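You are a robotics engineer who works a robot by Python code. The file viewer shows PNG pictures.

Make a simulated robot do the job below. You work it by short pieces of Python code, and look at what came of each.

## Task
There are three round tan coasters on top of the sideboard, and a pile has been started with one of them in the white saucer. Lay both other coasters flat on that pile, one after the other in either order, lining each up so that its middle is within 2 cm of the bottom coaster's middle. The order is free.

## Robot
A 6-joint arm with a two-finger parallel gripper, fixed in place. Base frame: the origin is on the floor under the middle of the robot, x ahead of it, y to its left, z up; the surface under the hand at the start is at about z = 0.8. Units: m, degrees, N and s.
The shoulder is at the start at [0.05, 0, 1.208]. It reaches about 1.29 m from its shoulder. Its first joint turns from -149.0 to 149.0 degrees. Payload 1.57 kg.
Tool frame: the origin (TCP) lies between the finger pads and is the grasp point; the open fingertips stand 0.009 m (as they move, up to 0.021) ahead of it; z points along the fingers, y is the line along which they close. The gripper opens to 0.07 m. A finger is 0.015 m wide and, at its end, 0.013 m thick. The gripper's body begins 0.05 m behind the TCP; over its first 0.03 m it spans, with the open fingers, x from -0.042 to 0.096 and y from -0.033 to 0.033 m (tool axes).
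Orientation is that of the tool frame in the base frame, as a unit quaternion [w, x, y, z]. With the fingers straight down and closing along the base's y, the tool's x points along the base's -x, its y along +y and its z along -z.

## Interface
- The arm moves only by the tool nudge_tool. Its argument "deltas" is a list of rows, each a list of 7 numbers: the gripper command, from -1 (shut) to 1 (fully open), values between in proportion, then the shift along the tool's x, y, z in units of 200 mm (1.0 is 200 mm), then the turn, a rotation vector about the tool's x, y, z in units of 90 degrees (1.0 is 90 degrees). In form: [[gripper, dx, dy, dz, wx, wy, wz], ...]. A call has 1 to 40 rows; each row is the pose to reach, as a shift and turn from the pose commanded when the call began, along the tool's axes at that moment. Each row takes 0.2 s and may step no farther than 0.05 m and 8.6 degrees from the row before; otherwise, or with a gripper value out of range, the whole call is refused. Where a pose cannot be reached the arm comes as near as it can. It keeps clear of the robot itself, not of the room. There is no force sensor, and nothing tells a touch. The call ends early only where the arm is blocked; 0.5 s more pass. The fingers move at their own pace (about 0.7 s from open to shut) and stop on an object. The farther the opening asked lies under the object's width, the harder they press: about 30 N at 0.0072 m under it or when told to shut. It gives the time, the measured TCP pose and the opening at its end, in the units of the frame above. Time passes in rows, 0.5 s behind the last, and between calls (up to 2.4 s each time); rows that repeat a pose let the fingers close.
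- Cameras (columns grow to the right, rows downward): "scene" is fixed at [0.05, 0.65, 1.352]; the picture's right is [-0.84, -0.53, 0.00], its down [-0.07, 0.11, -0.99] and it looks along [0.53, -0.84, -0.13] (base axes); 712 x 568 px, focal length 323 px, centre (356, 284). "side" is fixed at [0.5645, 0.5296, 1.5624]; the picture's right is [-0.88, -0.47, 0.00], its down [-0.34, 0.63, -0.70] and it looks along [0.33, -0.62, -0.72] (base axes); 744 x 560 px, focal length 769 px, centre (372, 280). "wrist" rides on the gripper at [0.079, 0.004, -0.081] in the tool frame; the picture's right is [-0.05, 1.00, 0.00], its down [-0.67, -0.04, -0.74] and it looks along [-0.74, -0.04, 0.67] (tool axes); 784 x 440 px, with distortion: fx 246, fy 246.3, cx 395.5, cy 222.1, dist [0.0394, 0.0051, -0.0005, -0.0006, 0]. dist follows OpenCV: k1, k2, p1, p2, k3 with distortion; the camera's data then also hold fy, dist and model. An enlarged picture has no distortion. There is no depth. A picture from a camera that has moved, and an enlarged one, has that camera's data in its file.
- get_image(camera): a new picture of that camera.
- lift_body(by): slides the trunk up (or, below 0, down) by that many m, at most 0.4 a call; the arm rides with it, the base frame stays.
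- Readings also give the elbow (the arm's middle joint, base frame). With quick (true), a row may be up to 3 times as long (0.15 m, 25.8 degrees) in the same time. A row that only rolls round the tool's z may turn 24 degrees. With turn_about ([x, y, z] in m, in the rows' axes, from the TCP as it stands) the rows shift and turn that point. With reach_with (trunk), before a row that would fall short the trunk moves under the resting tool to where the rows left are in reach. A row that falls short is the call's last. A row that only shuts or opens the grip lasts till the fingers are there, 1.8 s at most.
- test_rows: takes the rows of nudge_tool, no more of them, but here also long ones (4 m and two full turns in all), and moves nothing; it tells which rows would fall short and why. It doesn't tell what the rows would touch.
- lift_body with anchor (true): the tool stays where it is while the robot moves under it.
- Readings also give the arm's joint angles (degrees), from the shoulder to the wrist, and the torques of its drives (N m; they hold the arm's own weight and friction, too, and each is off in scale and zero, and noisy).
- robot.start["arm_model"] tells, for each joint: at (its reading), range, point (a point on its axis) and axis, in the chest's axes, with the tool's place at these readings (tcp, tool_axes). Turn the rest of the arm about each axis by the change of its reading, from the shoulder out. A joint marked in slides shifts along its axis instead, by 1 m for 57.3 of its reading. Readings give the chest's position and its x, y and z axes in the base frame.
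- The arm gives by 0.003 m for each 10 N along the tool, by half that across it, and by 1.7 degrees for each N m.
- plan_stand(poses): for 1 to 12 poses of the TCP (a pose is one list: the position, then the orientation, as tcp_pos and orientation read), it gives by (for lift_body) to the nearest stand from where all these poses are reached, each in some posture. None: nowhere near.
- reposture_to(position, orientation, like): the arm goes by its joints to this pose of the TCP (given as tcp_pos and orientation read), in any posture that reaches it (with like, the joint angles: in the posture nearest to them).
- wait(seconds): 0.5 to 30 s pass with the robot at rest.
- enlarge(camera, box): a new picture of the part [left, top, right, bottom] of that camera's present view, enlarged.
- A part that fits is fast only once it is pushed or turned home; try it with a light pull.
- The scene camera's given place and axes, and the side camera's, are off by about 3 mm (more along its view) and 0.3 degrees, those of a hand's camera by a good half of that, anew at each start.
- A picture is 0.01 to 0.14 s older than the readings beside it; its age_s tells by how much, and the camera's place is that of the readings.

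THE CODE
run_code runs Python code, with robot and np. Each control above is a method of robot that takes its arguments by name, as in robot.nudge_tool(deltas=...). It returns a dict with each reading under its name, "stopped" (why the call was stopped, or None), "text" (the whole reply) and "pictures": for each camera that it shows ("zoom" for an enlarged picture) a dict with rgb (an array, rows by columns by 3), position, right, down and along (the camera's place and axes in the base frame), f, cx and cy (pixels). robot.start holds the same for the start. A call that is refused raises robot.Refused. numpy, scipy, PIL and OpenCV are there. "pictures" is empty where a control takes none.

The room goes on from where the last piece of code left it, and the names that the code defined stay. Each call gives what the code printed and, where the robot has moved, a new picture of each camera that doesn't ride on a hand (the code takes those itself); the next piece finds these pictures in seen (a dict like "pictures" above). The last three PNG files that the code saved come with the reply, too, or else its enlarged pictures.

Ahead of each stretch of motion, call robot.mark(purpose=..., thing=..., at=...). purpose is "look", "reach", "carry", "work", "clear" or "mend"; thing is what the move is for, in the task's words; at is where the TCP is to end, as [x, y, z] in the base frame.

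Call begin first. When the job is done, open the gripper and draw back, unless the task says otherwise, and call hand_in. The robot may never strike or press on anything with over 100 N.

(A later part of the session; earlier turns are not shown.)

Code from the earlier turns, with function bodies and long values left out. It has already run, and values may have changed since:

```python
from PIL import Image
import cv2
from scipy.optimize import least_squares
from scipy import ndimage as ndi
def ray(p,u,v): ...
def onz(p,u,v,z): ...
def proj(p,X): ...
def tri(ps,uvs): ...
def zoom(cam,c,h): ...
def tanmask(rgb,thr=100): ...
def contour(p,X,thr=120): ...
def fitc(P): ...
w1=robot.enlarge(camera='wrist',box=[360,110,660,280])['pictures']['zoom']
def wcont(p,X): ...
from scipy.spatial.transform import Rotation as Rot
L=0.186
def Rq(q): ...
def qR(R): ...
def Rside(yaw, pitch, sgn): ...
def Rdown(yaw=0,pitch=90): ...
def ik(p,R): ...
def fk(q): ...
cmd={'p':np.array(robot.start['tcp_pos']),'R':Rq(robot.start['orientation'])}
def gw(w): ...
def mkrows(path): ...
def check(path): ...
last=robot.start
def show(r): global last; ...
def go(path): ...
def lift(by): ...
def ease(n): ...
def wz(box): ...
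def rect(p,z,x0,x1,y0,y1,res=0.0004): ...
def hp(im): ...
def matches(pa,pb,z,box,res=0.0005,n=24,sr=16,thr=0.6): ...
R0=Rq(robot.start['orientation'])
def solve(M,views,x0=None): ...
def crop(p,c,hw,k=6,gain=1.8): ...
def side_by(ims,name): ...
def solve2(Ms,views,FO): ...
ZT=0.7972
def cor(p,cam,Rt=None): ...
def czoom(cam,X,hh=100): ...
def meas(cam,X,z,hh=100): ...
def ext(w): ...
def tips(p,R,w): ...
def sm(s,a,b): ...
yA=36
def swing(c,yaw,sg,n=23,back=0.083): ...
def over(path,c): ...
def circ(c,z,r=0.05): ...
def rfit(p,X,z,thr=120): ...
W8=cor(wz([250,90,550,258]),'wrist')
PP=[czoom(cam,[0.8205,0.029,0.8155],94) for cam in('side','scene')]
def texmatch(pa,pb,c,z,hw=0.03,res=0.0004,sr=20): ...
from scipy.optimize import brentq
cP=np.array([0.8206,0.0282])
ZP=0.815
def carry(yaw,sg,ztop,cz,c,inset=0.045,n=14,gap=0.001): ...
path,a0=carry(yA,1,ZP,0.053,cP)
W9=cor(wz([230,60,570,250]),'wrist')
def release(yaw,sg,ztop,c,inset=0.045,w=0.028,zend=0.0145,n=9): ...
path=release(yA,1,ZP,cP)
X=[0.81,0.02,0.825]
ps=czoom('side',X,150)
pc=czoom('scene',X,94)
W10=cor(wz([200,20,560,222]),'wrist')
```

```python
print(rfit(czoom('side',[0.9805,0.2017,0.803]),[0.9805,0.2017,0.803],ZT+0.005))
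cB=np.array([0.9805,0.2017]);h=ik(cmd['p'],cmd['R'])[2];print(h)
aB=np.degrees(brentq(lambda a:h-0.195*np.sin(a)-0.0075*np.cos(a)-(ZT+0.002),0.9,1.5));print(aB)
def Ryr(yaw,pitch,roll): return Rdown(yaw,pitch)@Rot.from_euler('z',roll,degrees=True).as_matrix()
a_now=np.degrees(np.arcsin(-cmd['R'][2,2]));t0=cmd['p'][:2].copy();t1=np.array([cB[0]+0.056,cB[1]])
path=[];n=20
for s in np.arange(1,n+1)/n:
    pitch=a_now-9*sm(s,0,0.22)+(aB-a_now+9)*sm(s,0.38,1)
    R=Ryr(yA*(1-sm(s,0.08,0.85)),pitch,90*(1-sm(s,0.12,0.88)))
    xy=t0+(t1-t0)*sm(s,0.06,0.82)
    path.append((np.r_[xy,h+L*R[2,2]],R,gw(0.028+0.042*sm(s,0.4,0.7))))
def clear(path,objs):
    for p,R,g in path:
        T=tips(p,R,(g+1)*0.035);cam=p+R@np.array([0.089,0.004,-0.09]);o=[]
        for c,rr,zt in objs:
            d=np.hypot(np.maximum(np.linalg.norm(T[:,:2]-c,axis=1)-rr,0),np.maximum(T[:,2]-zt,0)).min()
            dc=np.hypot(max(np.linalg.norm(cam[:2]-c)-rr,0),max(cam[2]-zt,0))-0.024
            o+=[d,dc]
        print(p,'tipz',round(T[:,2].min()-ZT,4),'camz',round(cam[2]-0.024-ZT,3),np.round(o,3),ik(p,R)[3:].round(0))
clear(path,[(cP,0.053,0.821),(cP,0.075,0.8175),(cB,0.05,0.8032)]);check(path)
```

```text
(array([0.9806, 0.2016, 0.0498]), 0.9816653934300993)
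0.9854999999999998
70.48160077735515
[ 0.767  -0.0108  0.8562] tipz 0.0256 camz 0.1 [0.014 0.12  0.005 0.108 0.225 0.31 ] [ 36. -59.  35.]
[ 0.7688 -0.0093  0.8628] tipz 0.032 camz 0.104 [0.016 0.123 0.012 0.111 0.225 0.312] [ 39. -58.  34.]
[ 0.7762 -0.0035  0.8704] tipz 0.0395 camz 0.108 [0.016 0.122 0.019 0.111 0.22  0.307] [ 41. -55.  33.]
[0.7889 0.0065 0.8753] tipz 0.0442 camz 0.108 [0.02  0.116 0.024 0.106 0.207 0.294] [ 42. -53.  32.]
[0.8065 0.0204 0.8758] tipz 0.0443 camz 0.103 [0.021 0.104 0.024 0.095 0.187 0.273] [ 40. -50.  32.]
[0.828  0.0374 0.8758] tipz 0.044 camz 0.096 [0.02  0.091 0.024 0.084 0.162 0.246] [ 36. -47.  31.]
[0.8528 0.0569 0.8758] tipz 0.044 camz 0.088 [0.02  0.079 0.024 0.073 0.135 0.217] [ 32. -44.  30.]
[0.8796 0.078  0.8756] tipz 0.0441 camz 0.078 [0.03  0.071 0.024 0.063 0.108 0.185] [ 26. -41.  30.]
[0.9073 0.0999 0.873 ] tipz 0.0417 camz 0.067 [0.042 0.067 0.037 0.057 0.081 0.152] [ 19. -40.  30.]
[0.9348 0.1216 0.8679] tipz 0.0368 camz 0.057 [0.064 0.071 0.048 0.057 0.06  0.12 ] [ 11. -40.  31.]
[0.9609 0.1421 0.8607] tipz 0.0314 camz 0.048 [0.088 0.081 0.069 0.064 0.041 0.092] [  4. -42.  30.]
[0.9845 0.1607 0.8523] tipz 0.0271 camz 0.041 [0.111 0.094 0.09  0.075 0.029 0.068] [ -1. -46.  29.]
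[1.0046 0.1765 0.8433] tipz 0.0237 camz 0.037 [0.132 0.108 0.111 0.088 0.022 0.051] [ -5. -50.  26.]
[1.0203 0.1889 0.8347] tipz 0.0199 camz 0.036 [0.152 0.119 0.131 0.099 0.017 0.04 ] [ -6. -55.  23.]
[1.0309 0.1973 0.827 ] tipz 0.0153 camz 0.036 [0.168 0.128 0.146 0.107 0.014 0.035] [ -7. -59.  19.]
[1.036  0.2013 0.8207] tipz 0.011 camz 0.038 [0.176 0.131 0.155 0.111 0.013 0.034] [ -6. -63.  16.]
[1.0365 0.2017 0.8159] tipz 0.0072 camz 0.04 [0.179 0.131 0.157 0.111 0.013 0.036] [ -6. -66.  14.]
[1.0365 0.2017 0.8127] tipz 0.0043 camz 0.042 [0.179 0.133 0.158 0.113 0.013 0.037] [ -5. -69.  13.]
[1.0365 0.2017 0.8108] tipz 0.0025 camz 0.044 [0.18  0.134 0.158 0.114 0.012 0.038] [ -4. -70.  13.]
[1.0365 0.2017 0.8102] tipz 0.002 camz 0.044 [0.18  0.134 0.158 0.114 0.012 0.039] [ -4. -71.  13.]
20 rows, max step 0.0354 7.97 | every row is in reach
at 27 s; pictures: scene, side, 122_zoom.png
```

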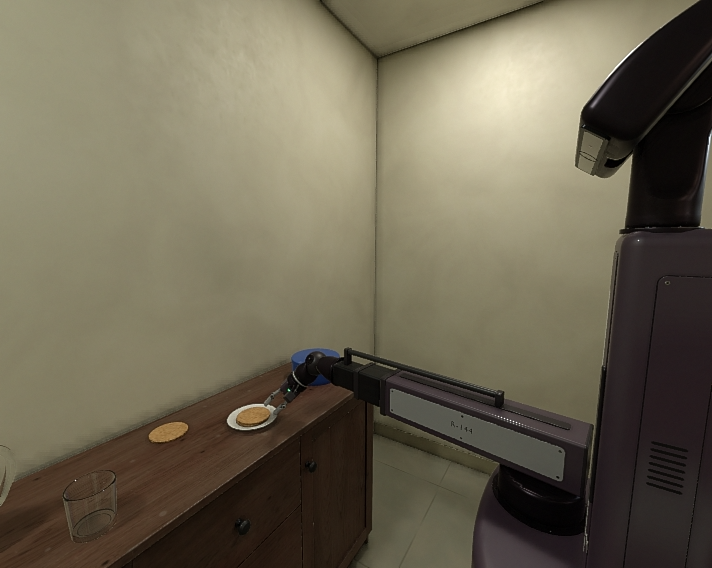

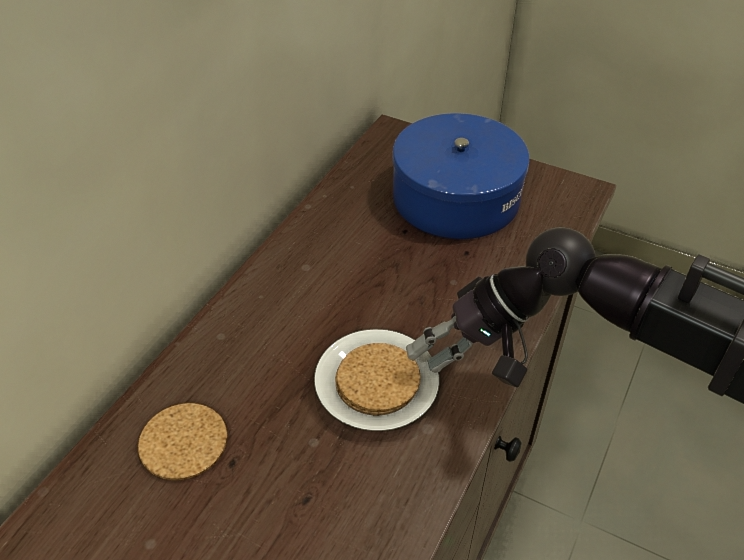

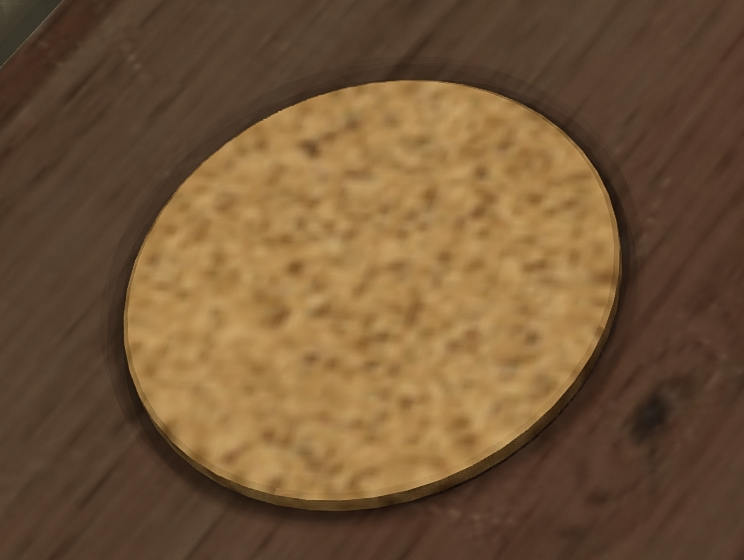

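```python
path=[];n=18;aH=63.0
for s in np.arange(1,n+1)/n:
    pitch=a_now-10*sm(s,0,0.24)+(aH-a_now+10)*sm(s,0.42,1)
    R=Ryr(yA*(1-sm(s,0.08,0.98)),pitch,90*(1-sm(s,0.1,0.98)))
    xy=t0+(t1-t0)*sm(s,0.07,0.97)
    path.append((np.r_[xy,h+L*R[2,2]],R,gw(0.028+0.042*sm(s,0.45,0.78))))
clear(path[-7:],[(cP,0.053,0.821),(cP,0.075,0.8175),(cB,0.05,0.8032)]);print(mkrows(path)[1:])
assert mkrows(path)[2]<8.55
robot.mark(purpose='reach',thing='far coaster',at=list(map(float,path[-1][0])))
r=go(path)
X=[0.9805,0.2017,0.803]
ps=czoom('side',X,170);pc=czoom('scene',X,94)
W11=cor(wz([200,0,600,225]),'wrist')
print(rfit(ps,X,ZT+0.005,100),rfit(pc,X,ZT+0.005,100),rfit(W11,[1.0,0.2017,0.803],ZT+0.0055,100))
Image.fromarray(ps['rgb']).save('a.png');Image.fromarray(pc['rgb']).save('b.png');Image.fromarray(W11['rgb']).save('c.png')
```

```text
[0.9678 0.1475 0.8521] tipz 0.0275 camz 0.041 [0.092 0.074 0.072 0.056 0.039 0.084] [  1. -46.  24.]
[0.9892 0.1644 0.843 ] tipz 0.0239 camz 0.037 [0.114 0.088 0.094 0.069 0.027 0.063] [ -3. -50.  22.]
[1.0073 0.1787 0.8349] tipz 0.0204 camz 0.036 [0.137 0.102 0.116 0.083 0.019 0.048] [ -5. -54.  20.]
[1.0215 0.1898 0.8283] tipz 0.0166 camz 0.036 [0.156 0.115 0.135 0.095 0.015 0.039] [ -6. -58.  17.]
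[1.0311 0.1975 0.8235] tipz 0.0137 camz 0.037 [0.17  0.124 0.149 0.104 0.012 0.035] [ -6. -61.  16.]
[1.036  0.2013 0.8207] tipz 0.0118 camz 0.038 [0.177 0.129 0.156 0.109 0.014 0.034] [ -6. -63.  14.]
[1.0365 0.2017 0.8198] tipz 0.011 camz 0.038 [0.178 0.13  0.157 0.109 0.014 0.034] [ -6. -64.  14.]
(np.float64(0.03373466915123684), np.float64(7.783680201467106))
t 31.1 stopped None tcp [1.0371, 0.2008, 0.8218] cmd [1.0365 0.2017 0.8198] rot err [-0.08 -0.18 -0.14] w 0.0695 chest [-0.0014, 0.0001, 0.9869] 
  q [-12.6, 0.0, 12.9, 12.5, -6.6, -63.5, 14.2] tq [0.17, -0.1, 0.34, 0.38, -0.08, 0.54, 0.02]
(array([0.9802, 0.2023, 0.0492]), 0.5216763005780347) (array([0.9804, 0.2015, 0.0496]), 0.6925925925925925) (array([0.9889, 0.2028, 0.0437]), 0.12303523035230353)
at 31 s; pictures: scene, side, a.png, b.png, c.png
```

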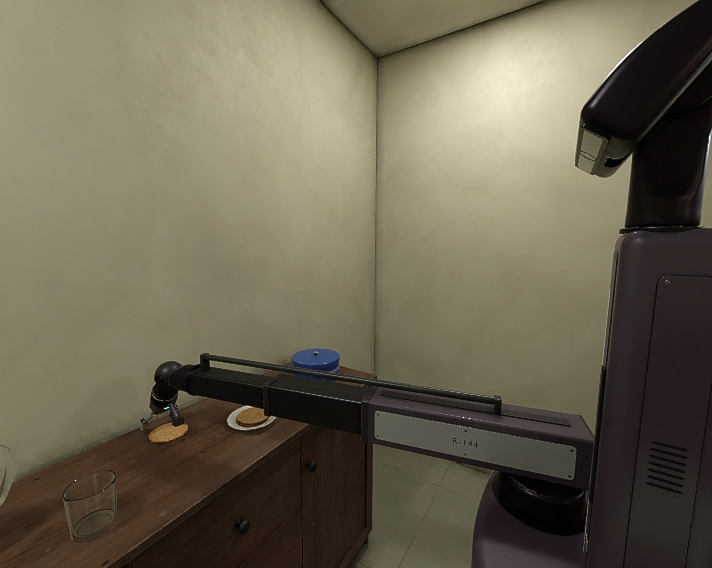

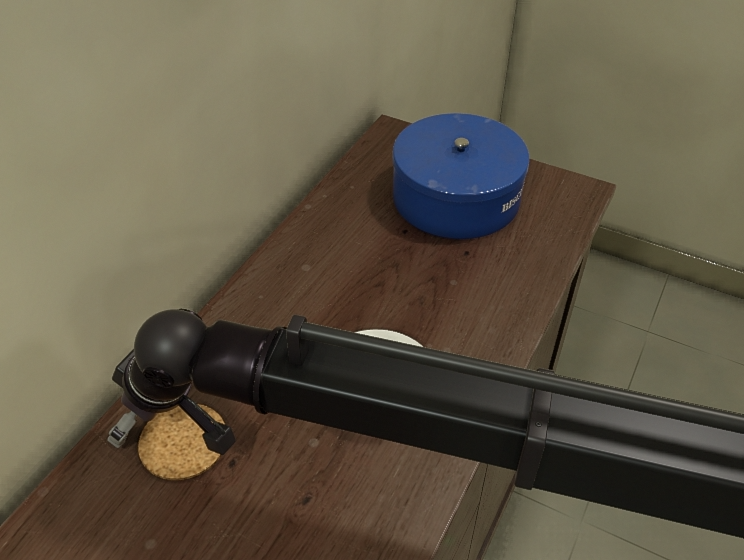

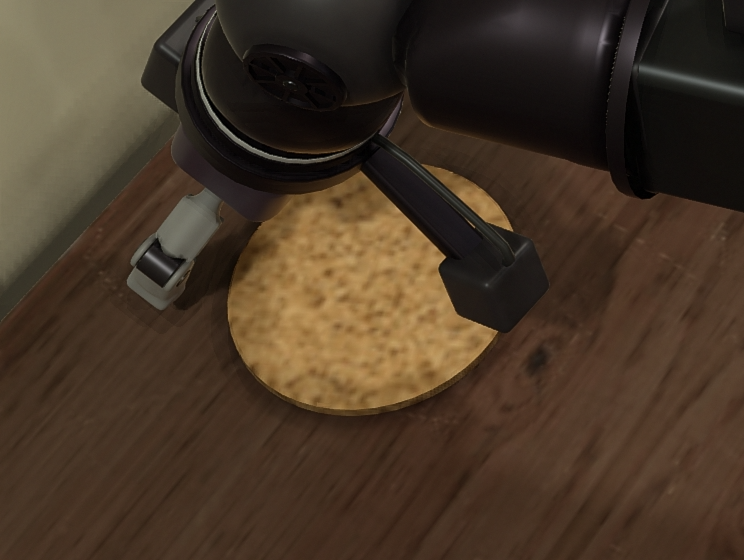

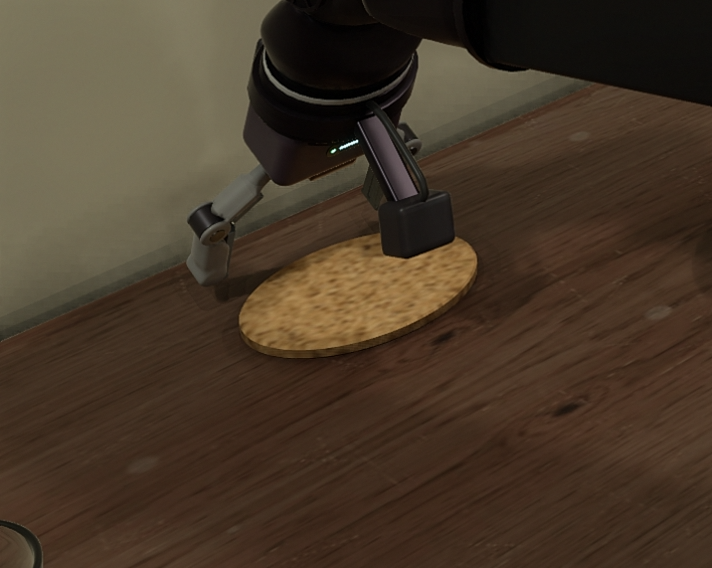

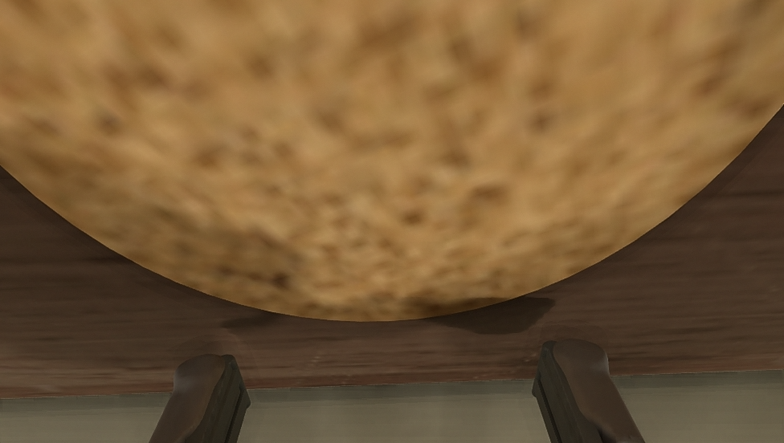

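```python
im=W11['rgb'].astype(float);g=ndi.gaussian_filter(im[...,0]+im[...,1]-1.5*im[...,2],1.0)
pts=[]
for u in list(range(10,230,6))+list(range(300,420,6))+list(range(560,780,6)):
    col=np.diff(g[90:335,u]);v=col.argmin()+91;pts.append((u+.5,v))
pts=np.array(pts)
for z in (0.801,0.802,0.803,0.804,0.805,0.806):
    P=onz(W11,pts[:,0],pts[:,1],z)[:,:2]
    s=least_squares(lambda x:np.linalg.norm(P-x[:2],axis=1)-x[2],[*cB,0.0497],loss='cauchy',f_scale=0.0003);print(z,s.x,np.median(np.abs(s.fun)).round(5))
Rt=Rq(last['orientation']);pt=np.array(last['tcp_pos'])
print(tips(pt,Rt,0.0695)[:,2].min(),tips(cmd['p'],cmd['R'],0.0695)[:,2].min())
```

```text
0.801 [0.9845 0.2007 0.0509] 7e-05
0.802 [0.9835 0.2008 0.05  ] 7e-05
0.803 [0.9825 0.2008 0.049 ] 7e-05
0.804 [0.9816 0.2009 0.0481] 6e-05
0.805 [0.9806 0.2009 0.0471] 6e-05
0.806 [0.9796 0.201  0.0462] 6e-05
0.8099667284731918 0.8080193862055326
at 31 s; pictures: none, as the robot has not moved
```

```python
aB=np.degrees(brentq(lambda a:h-0.195*np.sin(a)-0.0075*np.cos(a)-(ZT+0.0008),0.9,1.5));print(aB)
x0=cmd['p'][0];x1=0.7235
v=np.array([0.0,0.06,0.2,0.4,0.6,0.8,1,1,1,1,1,1,1,1,1,0.95,0.8,0.6,0.4,0.2,0.07]);ss=np.cumsum(v)/v.sum()
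path=[]
for i,s in enumerate(ss):
    R=Rdown(0,aH+(aB-aH)*[0.35,0.8,1][min(i,2)])
    path.append((np.array([x0+(x1-x0)*s,cB[1],h+L*R[2,2]]),R,1))
print([round(p[0][0],4) for p in path[:6]]);check(path)
robot.mark(purpose='work',thing='far coaster',at=list(map(float,path[-1][0])))
r=go(path)
X=[0.684,0.2017,0.803]
ps=czoom('side',X,170);pc=czoom('scene',X,120)
W12=robot.get_image(camera='wrist')['pictures']['wrist']
Image.fromarray(ps['rgb']).save('a.png');Image.fromarray(pc['rgb']).save('b.png');Image.fromarray(W12['rgb']).save('c.png')
print(rfit(pc,X,ZT+0.004,100))
```

```text
71.70750778340913
[np.float64(1.0365), np.float64(1.0352), np.float64(1.0307), np.float64(1.0218), np.float64(1.0085), np.float64(0.9907)]
21 rows, max step 0.0222 3.92 | every row is in reach
t 35.6 stopped None tcp [0.7249, 0.201, 0.8099] cmd [0.7235 0.2017 0.8089] rot err [ 0.   -0.24  0.  ] w 0.0701 chest [-0.0001, -0.0006, 0.9869] 
  q [-18.1, 0.0, 5.0, 4.6, -5.9, -72.4, 19.0] tq [-0.58, -0.08, -7.23, -6.57, 0.45, -1.81, 0.01]
Traceback (most recent call last):
  File "code26", line 12, in <module>
    ps=czoom('side',X,170);pc=czoom('scene',X,120)
  File "code13", line 17, in czoom
    return cor(zoom(cam,proj(P0,X),hh),cam)
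               ~~~~^^^^^^^^^^^^^^^^^^^
  File "code2", line 34, in zoom
    return robot.enlarge(camera=cam,box=[int(c[0]-w/2),int(c[1]-h/2),int(c[0]+w/2),int(c[1]+h/2)])['pictures']['zoom']
           ~~~~~~~~~~~~~^^^^^^^^^^^^^^^^^^^^^^^^^^^^^^^^^^^^^^^^^^^^^^^^^^^^^^^^^^^^^^^^^^^^^^^^^^
Refused: 641 is not a number from 0 to 560
at 36 s; pictures: scene, side
```

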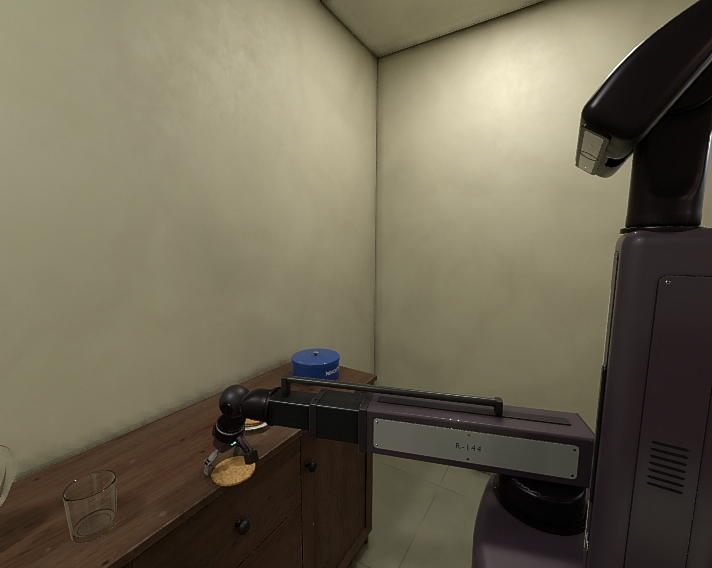

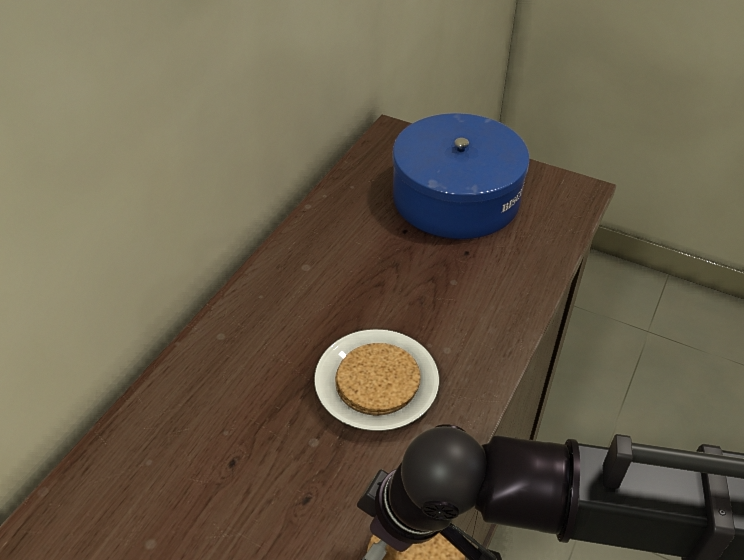

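```python
def zoom(cam,c,h):
    W,H={'side':(744,560),'scene':(712,568),'wrist':(784,440)}[cam]
    w=h*W/H;x0=np.clip(c[0]-w/2,0,W-w);y0=np.clip(c[1]-h/2,0,H-h)
    return robot.enlarge(camera=cam,box=[int(x0),int(y0),int(x0+w),int(y0+h)])['pictures']['zoom']
X=[0.684,0.2017,0.803]
ps=czoom('side',X,170);pc=czoom('scene',X,94)
W12=cor(wz([200,0,600,225]),'wrist')
Image.fromarray(ps['rgb']).save('a.png');Image.fromarray(pc['rgb']).save('b.png');Image.fromarray(np.clip(W12['rgb']*1.4,0,255).astype(np.uint8)).save('c.png')
print(rfit(pc,X,ZT+0.004,100))
```

```text
(array([0.6808, 0.2042, 0.0492]), 0.2605548854041013)
at 36 s; pictures: a.png, b.png, c.png
```

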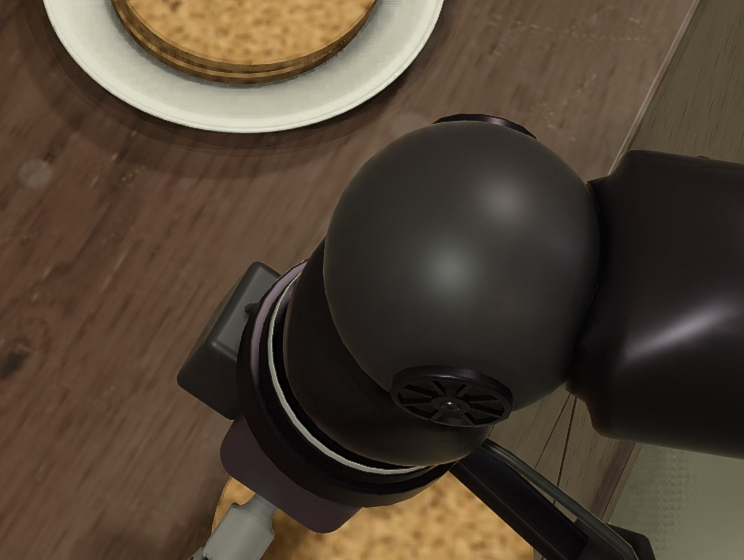

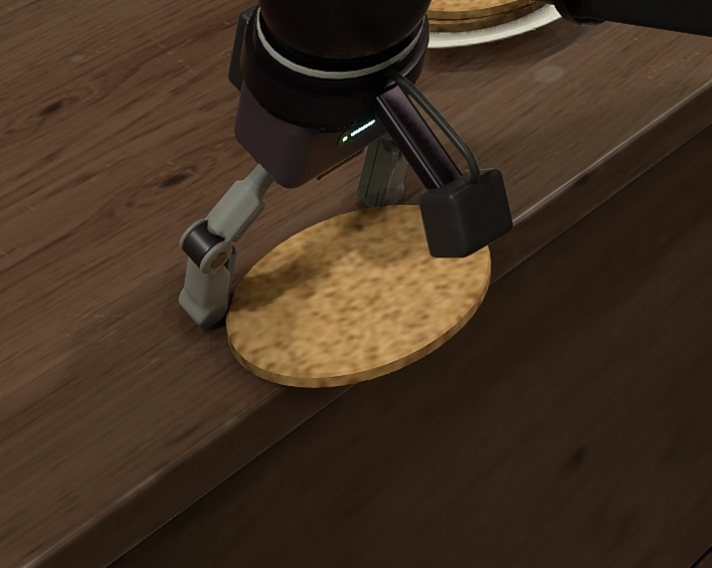

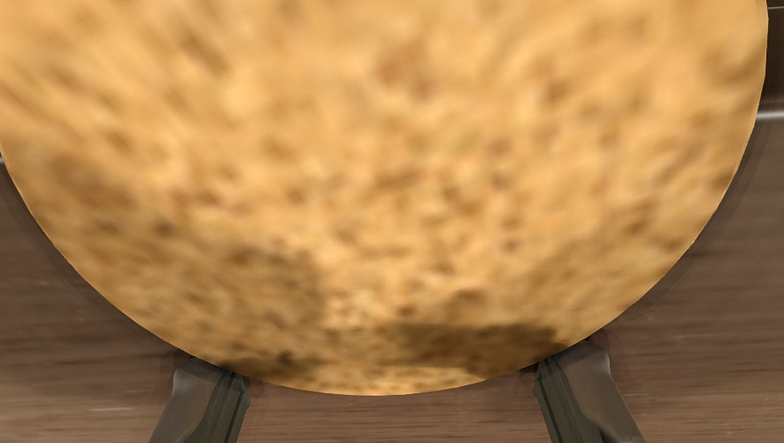

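```python
cB=np.array([0.684,0.2017]);yB=-32
def swing2(c,yaw,sg,n=20,back=0.083):
    q0=ik(cmd['p'],cmd['R']);h=q0[2];R=Rside(yaw,0,sg)
    q1=ik(np.array([c[0],c[1],h])-back*R[:,2],R);path=[]
    for s in np.arange(1,n+1)/n:
        q=q0.copy()
        q[0]+=(q1[0]-q0[0])*sm(s,0.08,1);q[1]+=(q1[1]-q0[1])*(0.32*sm(s,0,0.3)+0.68*sm(s,0.2,1))
        q[3]+=(q1[3]-q0[3])*sm(s,0.08,1);q[5]+=(q1[5]-q0[5])*sm(s,0.1,1)
        q[4]+=17*sm(s,0,0.28)+(q1[4]-q0[4]-17)*sm(s,0.35,1)
        path.append(fk(q)+(gw(0.07-0.03*sm(s,0.4,0.75)),))
    return path
path=swing2(cB,yB,-1)
clear(path,[(cB,0.05,0.8032),(cP,0.075,0.8215)]);print(over(path,cB),mkrows(path)[1:]);check(path)
```

```text
[0.7249 0.2023 0.8102] tipz 0.0016 camz 0.044 [0.    0.042 0.077 0.18 ] [ -6. -71.  19.]
[0.7285 0.204  0.8142] tipz 0.0045 camz 0.041 [0.002 0.04  0.076 0.179] [ -6. -68.  19.]
[0.7326 0.2064 0.8207] tipz 0.0106 camz 0.038 [0.007 0.036 0.076 0.179] [ -7. -63.  19.]
[0.7351 0.2095 0.8284] tipz 0.0191 camz 0.036 [0.015 0.034 0.077 0.178] [ -9. -59.  18.]
[0.7345 0.2124 0.8349] tipz 0.0237 camz 0.034 [0.023 0.034 0.08  0.18 ] [-13. -56.  18.]
[0.7309 0.2145 0.8388] tipz 0.0237 camz 0.035 [0.023 0.036 0.085 0.182] [-17. -56.  17.]
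[0.7273 0.2174 0.8437] tipz 0.0239 camz 0.036 [0.023 0.039 0.092 0.185] [-23. -56.  16.]
[0.722  0.2203 0.8503] tipz 0.0254 camz 0.04 [0.025 0.045 0.1   0.189] [-29. -56.  14.]
[0.7148 0.223  0.8586] tipz 0.0285 camz 0.047 [0.025 0.054 0.112 0.194] [-35. -57.  13.]
[0.7061 0.2254 0.869 ] tipz 0.0342 camz 0.056 [0.028 0.066 0.126 0.202] [-42. -58.  11.]
[0.696  0.2276 0.8814] tipz 0.0437 camz 0.067 [0.038 0.081 0.143 0.212] [-49. -59.  10.]
[0.685  0.2297 0.8957] tipz 0.0572 camz 0.081 [0.051 0.098 0.161 0.225] [-56. -61.   8.]
[0.6732 0.232  0.9112] tipz 0.0737 camz 0.096 [0.068 0.117 0.18  0.24 ] [-63. -63.   6.]
[0.661  0.2345 0.9273] tipz 0.0915 camz 0.111 [0.085 0.136 0.192 0.256] [-70. -65.   5.]
[0.6489 0.2371 0.9429] tipz 0.1085 camz 0.125 [0.103 0.155 0.203 0.273] [-76. -67.   3.]
[0.6377 0.2397 0.9571] tipz 0.122 camz 0.137 [0.118 0.172 0.215 0.289] [-81. -69.   2.]
[0.6278 0.2421 0.969 ] tipz 0.1329 camz 0.147 [0.131 0.186 0.226 0.302] [-85. -70.   1.]
[0.6202 0.244  0.978 ] tipz 0.1413 camz 0.154 [0.141 0.197 0.236 0.313] [-88. -71.   1.]
[0.6153 0.2453 0.9836] tipz 0.1465 camz 0.159 [0.148 0.203 0.242 0.319] [-89. -72.   0.]
[0.6136 0.2457 0.9855] tipz 0.1483 camz 0.16 [0.15  0.206 0.244 0.321] [-90. -72.  -0.]
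(np.float64(0.010619754551083327), np.float64(0.0016290512880939856)) (np.float64(0.020291539350942904), np.float64(8.478439380615292))
20 rows, max step 0.0203 8.48 | every row is in reach
at 36 s; pictures: scene, side
```

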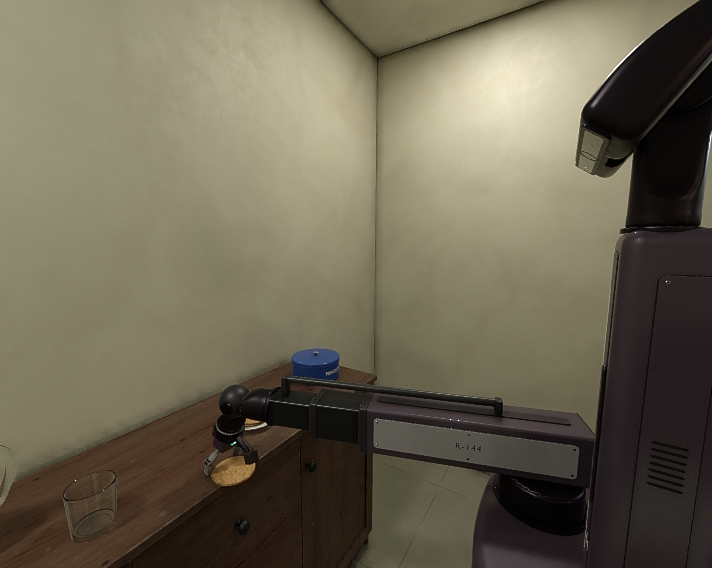

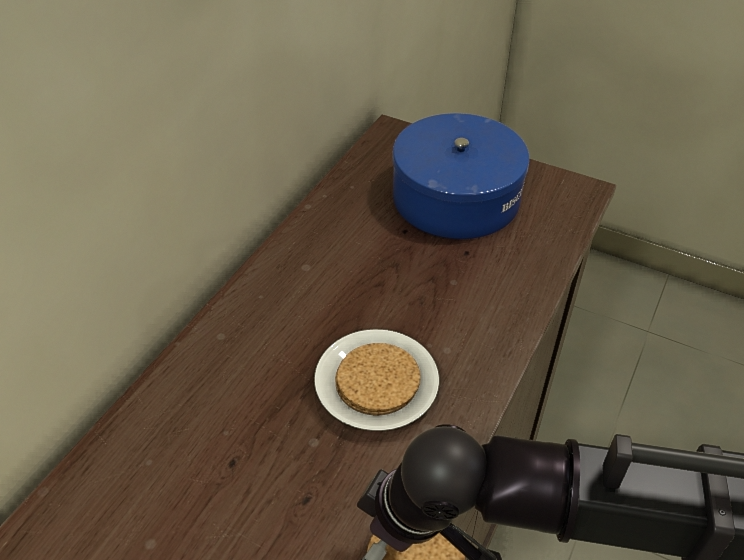

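```python
def swing2(c,yaw,sg,n=21,back=0.083):
    q0=ik(cmd['p'],cmd['R']);h=q0[2];R=Rside(yaw,0,sg)
    q1=ik(np.array([c[0],c[1],h])-back*R[:,2],R);path=[]
    for s in np.arange(1,n+1)/n:
        q=q0.copy()
        q[0]+=(q1[0]-q0[0])*sm(s,0.08,1);q[1]+=(q1[1]-q0[1])*(0.32*sm(s,0.04,0.34)+0.68*sm(s,0.2,1))
        q[3]+=(q1[3]-q0[3])*sm(s,0.08,1);q[5]+=(q1[5]-q0[5])*sm(s,0.1,1)
        q[4]+=17*sm(s,0,0.28)+(q1[4]-q0[4]-17)*sm(s,0.35,1)
        path.append(fk(q)+(gw(0.07-0.03*sm(s,0.4,0.75)),))
    return path
path=swing2(cB,yB,-1)
robot.mark(purpose='reach',thing='far coaster',at=[0.639,0.230,0.801])
r=go(path)
X=[0.684,0.2017,0.803]
ps=czoom('side',X,170);pc=czoom('scene',X,94)
W13=cor(robot.get_image(camera='wrist')['pictures']['wrist'],'wrist')
Image.fromarray(ps['rgb']).save('a.png');Image.fromarray(pc['rgb']).save('b.png');Image.fromarray(W13['rgb']).save('c.png')
print(rfit(pc,X,ZT+0.004,100),rfit(ps,[0.684,0.18,0.803],ZT+0.005,100),rfit(W13,X,ZT+0.005,100))
```

```text
t 40.1 stopped None tcp [0.6123, 0.2458, 0.9867] cmd [0.6136 0.2457 0.9855] rot err [ 0.11 -0.03 -0.27] w 0.0399 chest [0.0004, -0.0004, 0.9874] 
  q [-40.4, 0.0, 1.7, 1.3, -89.9, -72.6, 0.1] tq [0.32, -0.1, 0.67, 0.41, -1.24, -0.03, -0.05]
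(array([0.6876, 0.1579, 0.1745]), 0.05086071987480438) (array([0.6841, 0.2018, 0.0497]), 0.5169270833333334) (array([0.6908, 0.2018, 0.0514]), 0.4660377358490566)
at 40 s; pictures: scene, side, a.png, b.png, c.png
```

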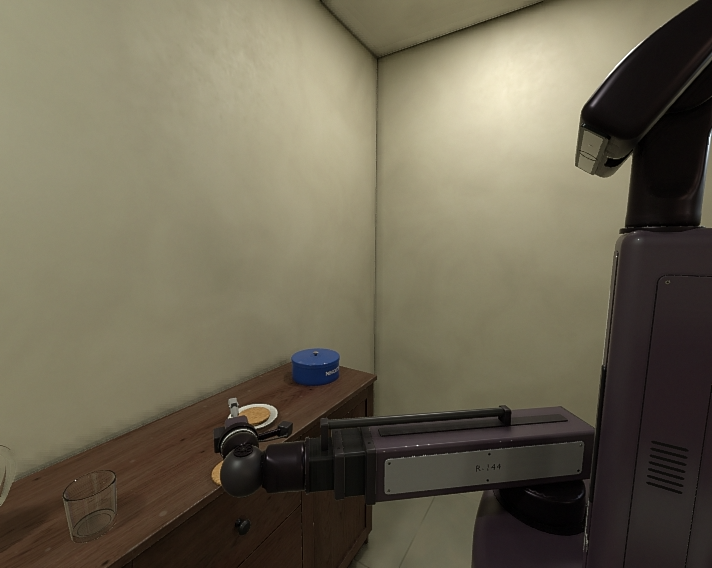

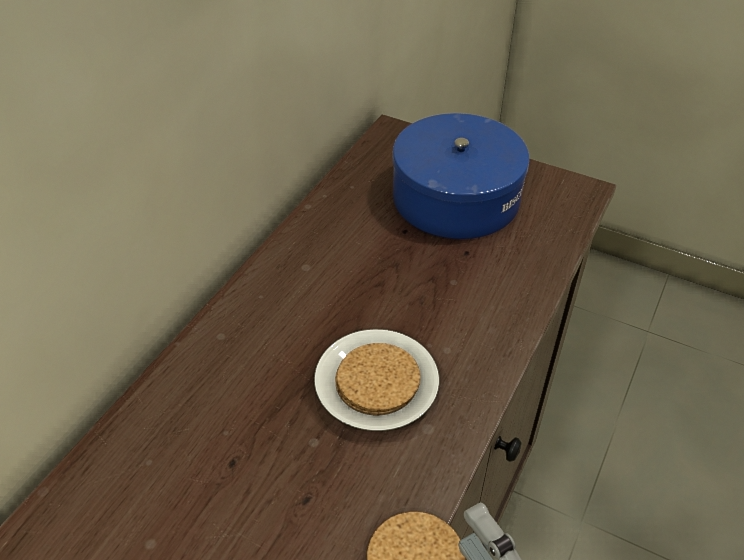

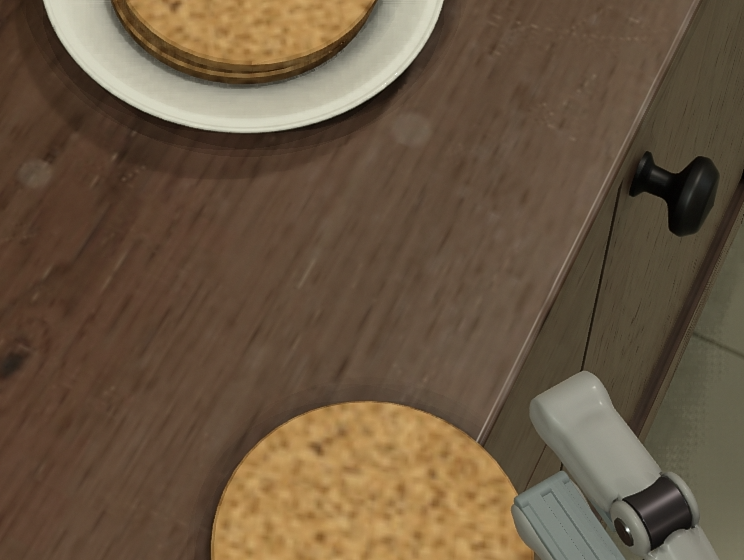

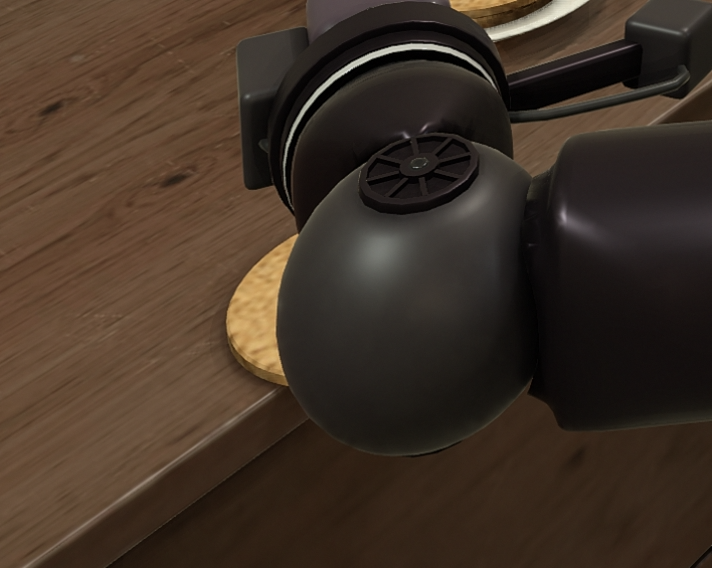

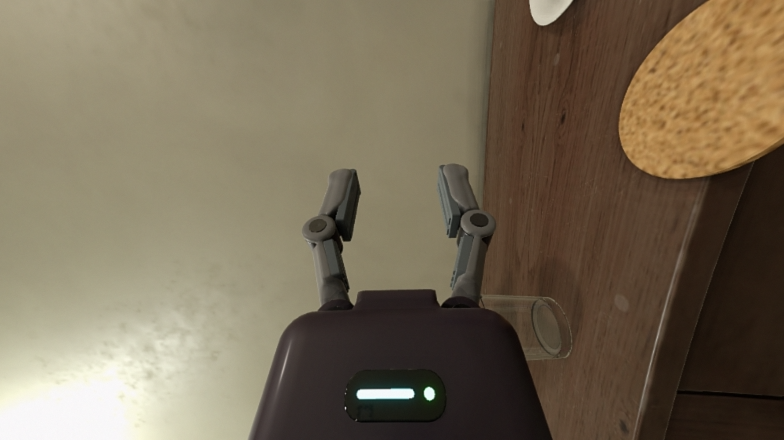

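```python
r=lift(-0.1835)
X=[0.684,0.2017,0.803]
ps=czoom('side',X,170);pc=czoom('scene',X,94)
W14=cor(wz([250,90,550,258]),'wrist')
im=W14['rgb'].copy()
for zz in (ZT,ZT+0.006):
    for u,v in proj(W14,circ([0.684,0.2018],zz)): cv2.circle(im,(int(u),int(v)),1,(0,255,0),-1)
print(rfit(ps,[0.684,0.18,0.803],ZT+0.005,100))
Image.fromarray(W14['rgb']).save('a.png');Image.fromarray(pc['rgb']).save('b.png');Image.fromarray(im).save('c.png')
```

```text
t 42.7 stopped None tcp [0.6123, 0.2463, 0.8031] cmd [0.6136 0.2457 0.802 ] rot err [ 0.04 -0.07 -0.23] w 0.0399 chest [-0.0004, 0.0014, 0.8044] 
  q [-40.4, 0.0, 1.7, 1.3, -90.0, -72.5, 0.2] tq [-0.09, -0.14, -0.06, -0.13, -1.12, 0.04, -0.08]
(array([0.684 , 0.2019, 0.0498]), 0.5853976531942634)
at 43 s; pictures: scene, side, a.png, b.png, c.png
```

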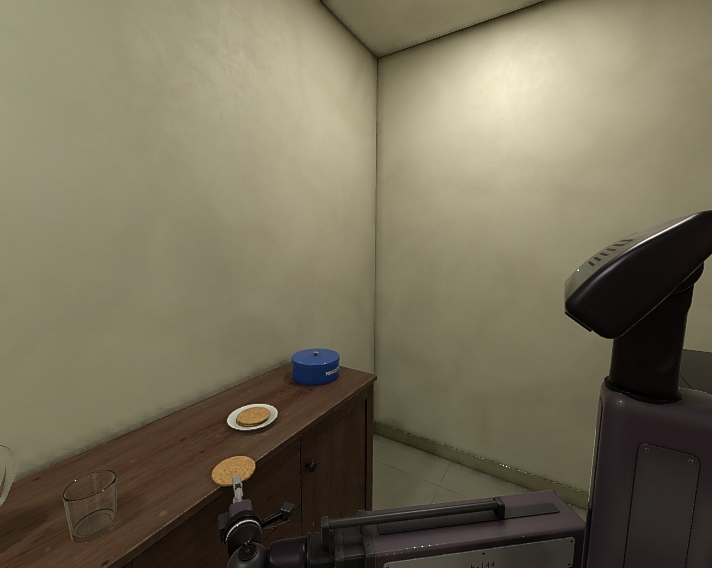

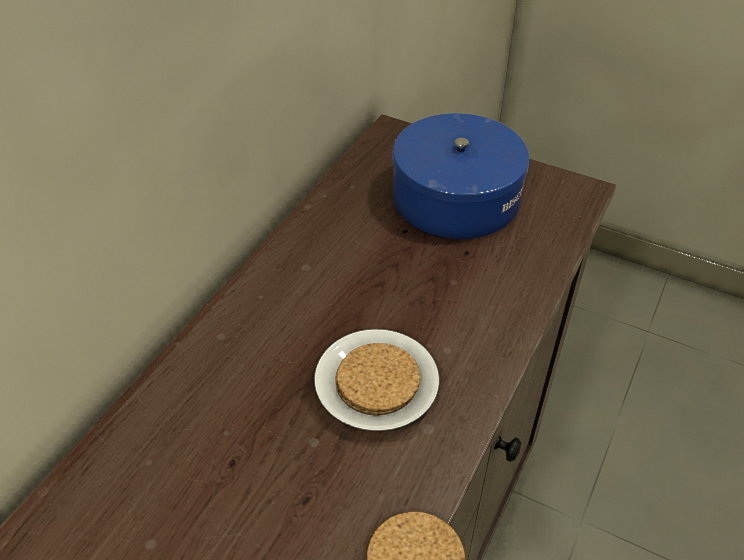

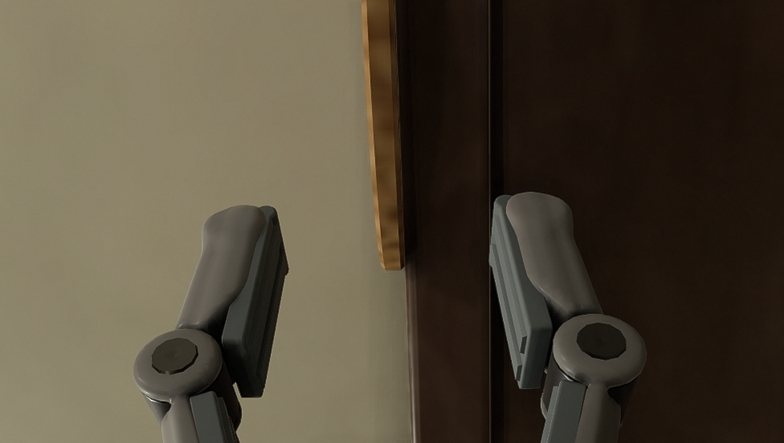

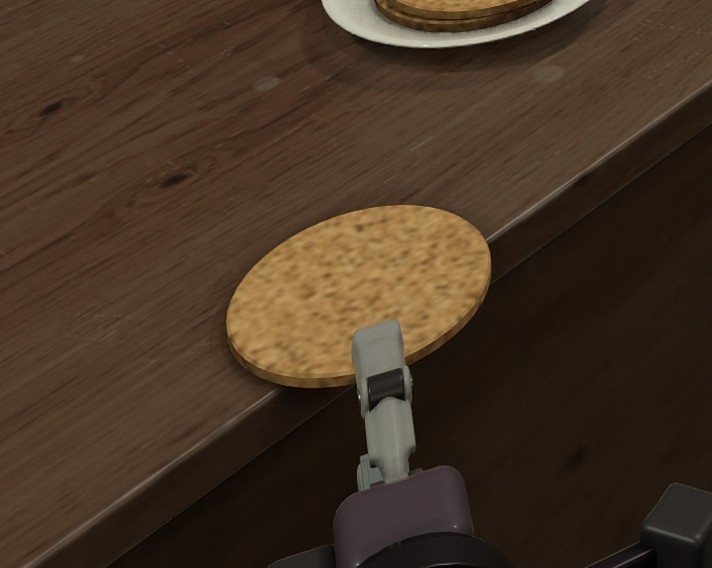

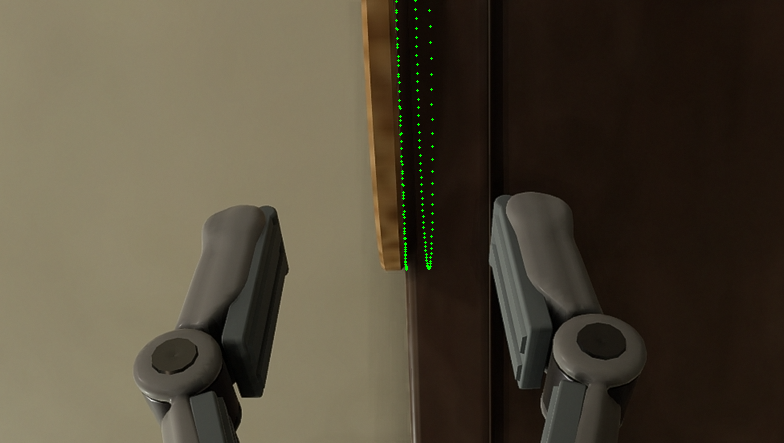

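```python
cB=np.array([0.684,0.2019]);R=cmd['R'].copy();pa=cmd['p'].copy()
pb=np.array([cB[0],cB[1],pa[2]])-0.053*R[:,2]
path=[(pa+(pb-pa)*s,R,gw(w)) for s,w in zip(ease(4),(0.04,0.036,0.028,0.02))]+[(pb,R,-1)]
robot.mark(purpose='reach',thing='far coaster',at=list(map(float,pb)))
r=go(path)
W15=wz([250,90,550,258]);Image.fromarray(W15['rgb']).save('a.png')
print(rfit(czoom('side',X,170),[0.684,0.18,0.803],ZT+0.005,100))
if 0.003<r['gripper_width']<0.008 and r['stopped'] is None:
    robot.mark(purpose='carry',thing='far coaster',at=[0.788,0.046,0.884])
    r=lift(0.1895)
    W16=wz([250,90,550,258]);Image.fromarray(W16['rgb']).save('b.png')
    pp=czoom('side',[0.82,0.028,0.821],130);Image.fromarray(pp['rgb']).save('c.png');print(rfit(pp,[0.82,0.028,0.821],0.820))
```

```text
t 44.2 stopped None tcp [0.6397, 0.2304, 0.8033] cmd [0.6391 0.23   0.802 ] rot err [ 0.18  0.01 -0.23] w 0.0062 chest [-0.0004, 0.0014, 0.8044] 
  q [-37.3, 0.0, 2.0, 1.7, -89.9, -69.5, 0.1] tq [-0.37, -0.1, -0.15, -0.05, -1.19, -0.01, -0.03]
(array([0.684 , 0.2019, 0.0499]), 0.5840938722294654)
t 46.7 stopped None tcp [0.6384, 0.2303, 0.992] cmd [0.6391 0.23   0.9915] rot err [ 0.18  0.01 -0.23] w 0.0062 chest [-0.0007, -0.0004, 0.9929] 
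  q [-37.4, 0.0, 2.0, 1.6, -89.8, -69.5, 0.1] tq [-0.4, -0.14, 0.01, 0.09, -1.23, -0.04, -0.05]
(array([0.8188, 0.0266, 0.0498]), 0.9772481040086674)
at 47 s; pictures: scene, side, a.png, b.png, c.png
```

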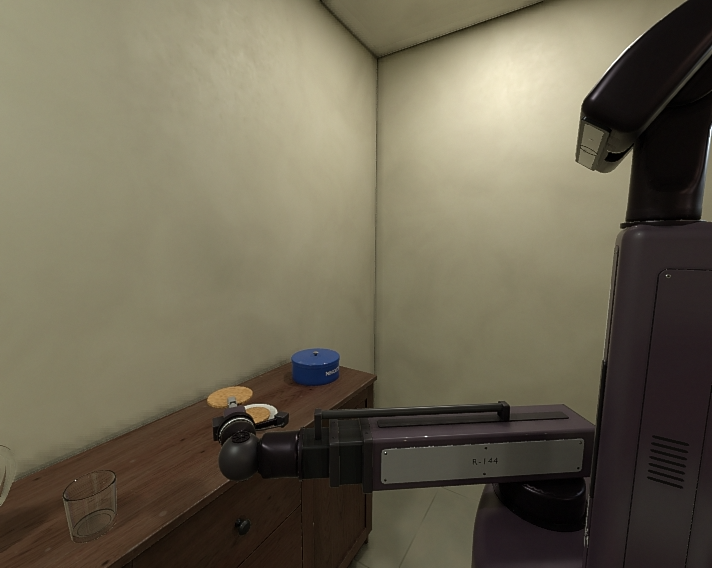

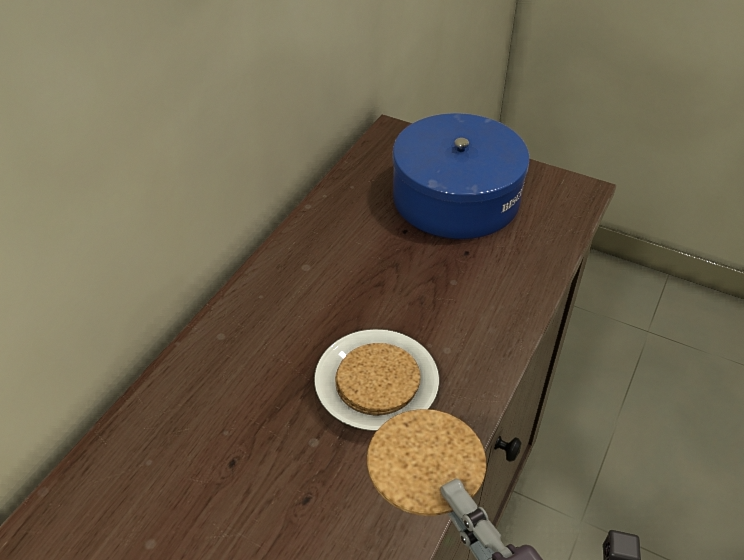

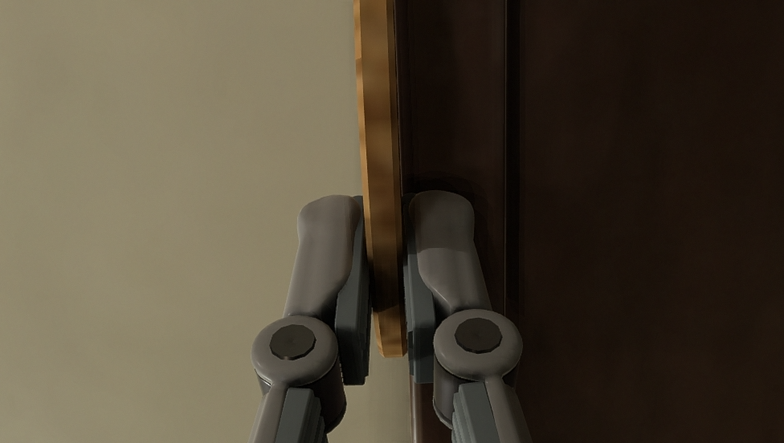

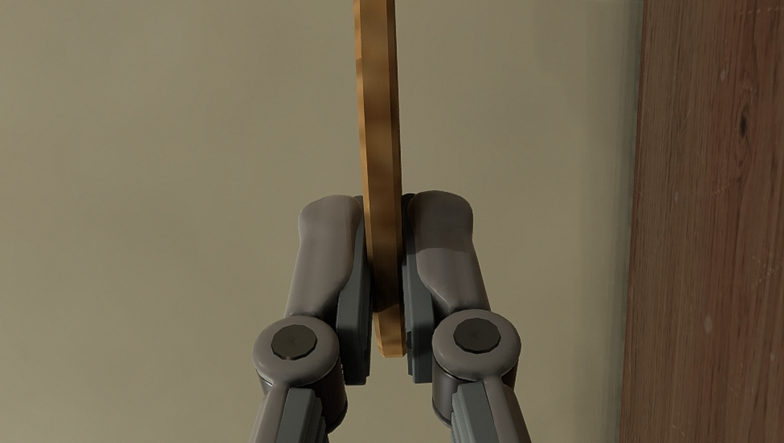

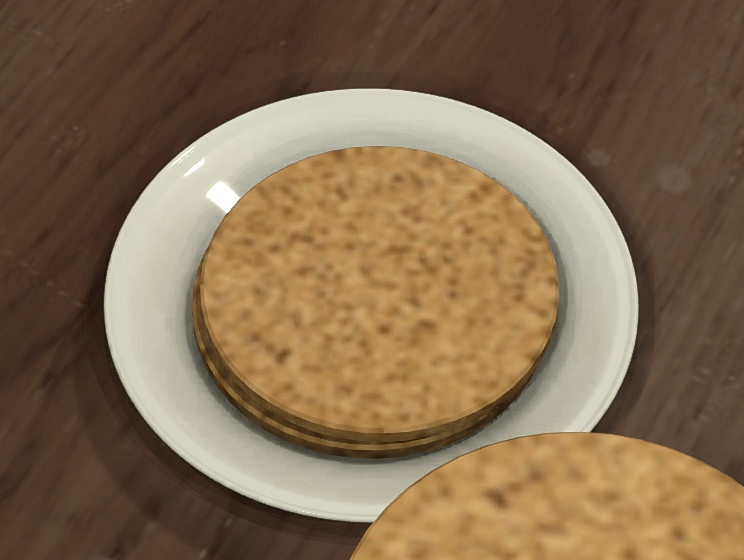

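```python
cP2=np.array([0.8194,0.0274])
path,a0=carry(yB,-1,ZP+0.006,0.053,cP2,gap=0.0015)
print(a0,path[-1][0]);print(mkrows(path)[1:], robot.test_rows(deltas=mkrows(path)[0])['text'])
robot.mark(purpose='carry',thing='far coaster',at=list(map(float,path[-1][0])))
r=go(path)
X=[0.815,0.03,0.835]
ps=czoom('side',X,150);pc=czoom('scene',X,94)
W17=cor(wz([200,0,600,225]),'wrist')
Image.fromarray(ps['rgb']).save('a.png');Image.fromarray(pc['rgb']).save('b.png');Image.fromarray(W17['rgb']).save('c.png')
```

```text
35.331584961794704 [0.7885 0.0467 0.8839]
(np.float64(0.03319491282104019), np.float64(4.297773498083191)) every row is in reach
t 49.7 stopped None tcp [0.7885, 0.0478, 0.8858] cmd [0.7885 0.0467 0.8839] rot err [ 0.03 -0.13  0.08] w 0.0062 chest [0.0005, 0.0, 0.9925] 
  q [-11.8, 0.0, 4.2, 3.9, -44.4, -53.8, -31.0] tq [-0.33, -0.18, -0.22, -0.1, -0.71, 0.53, -0.05]
at 50 s; pictures: scene, side, a.png, b.png, c.png
```

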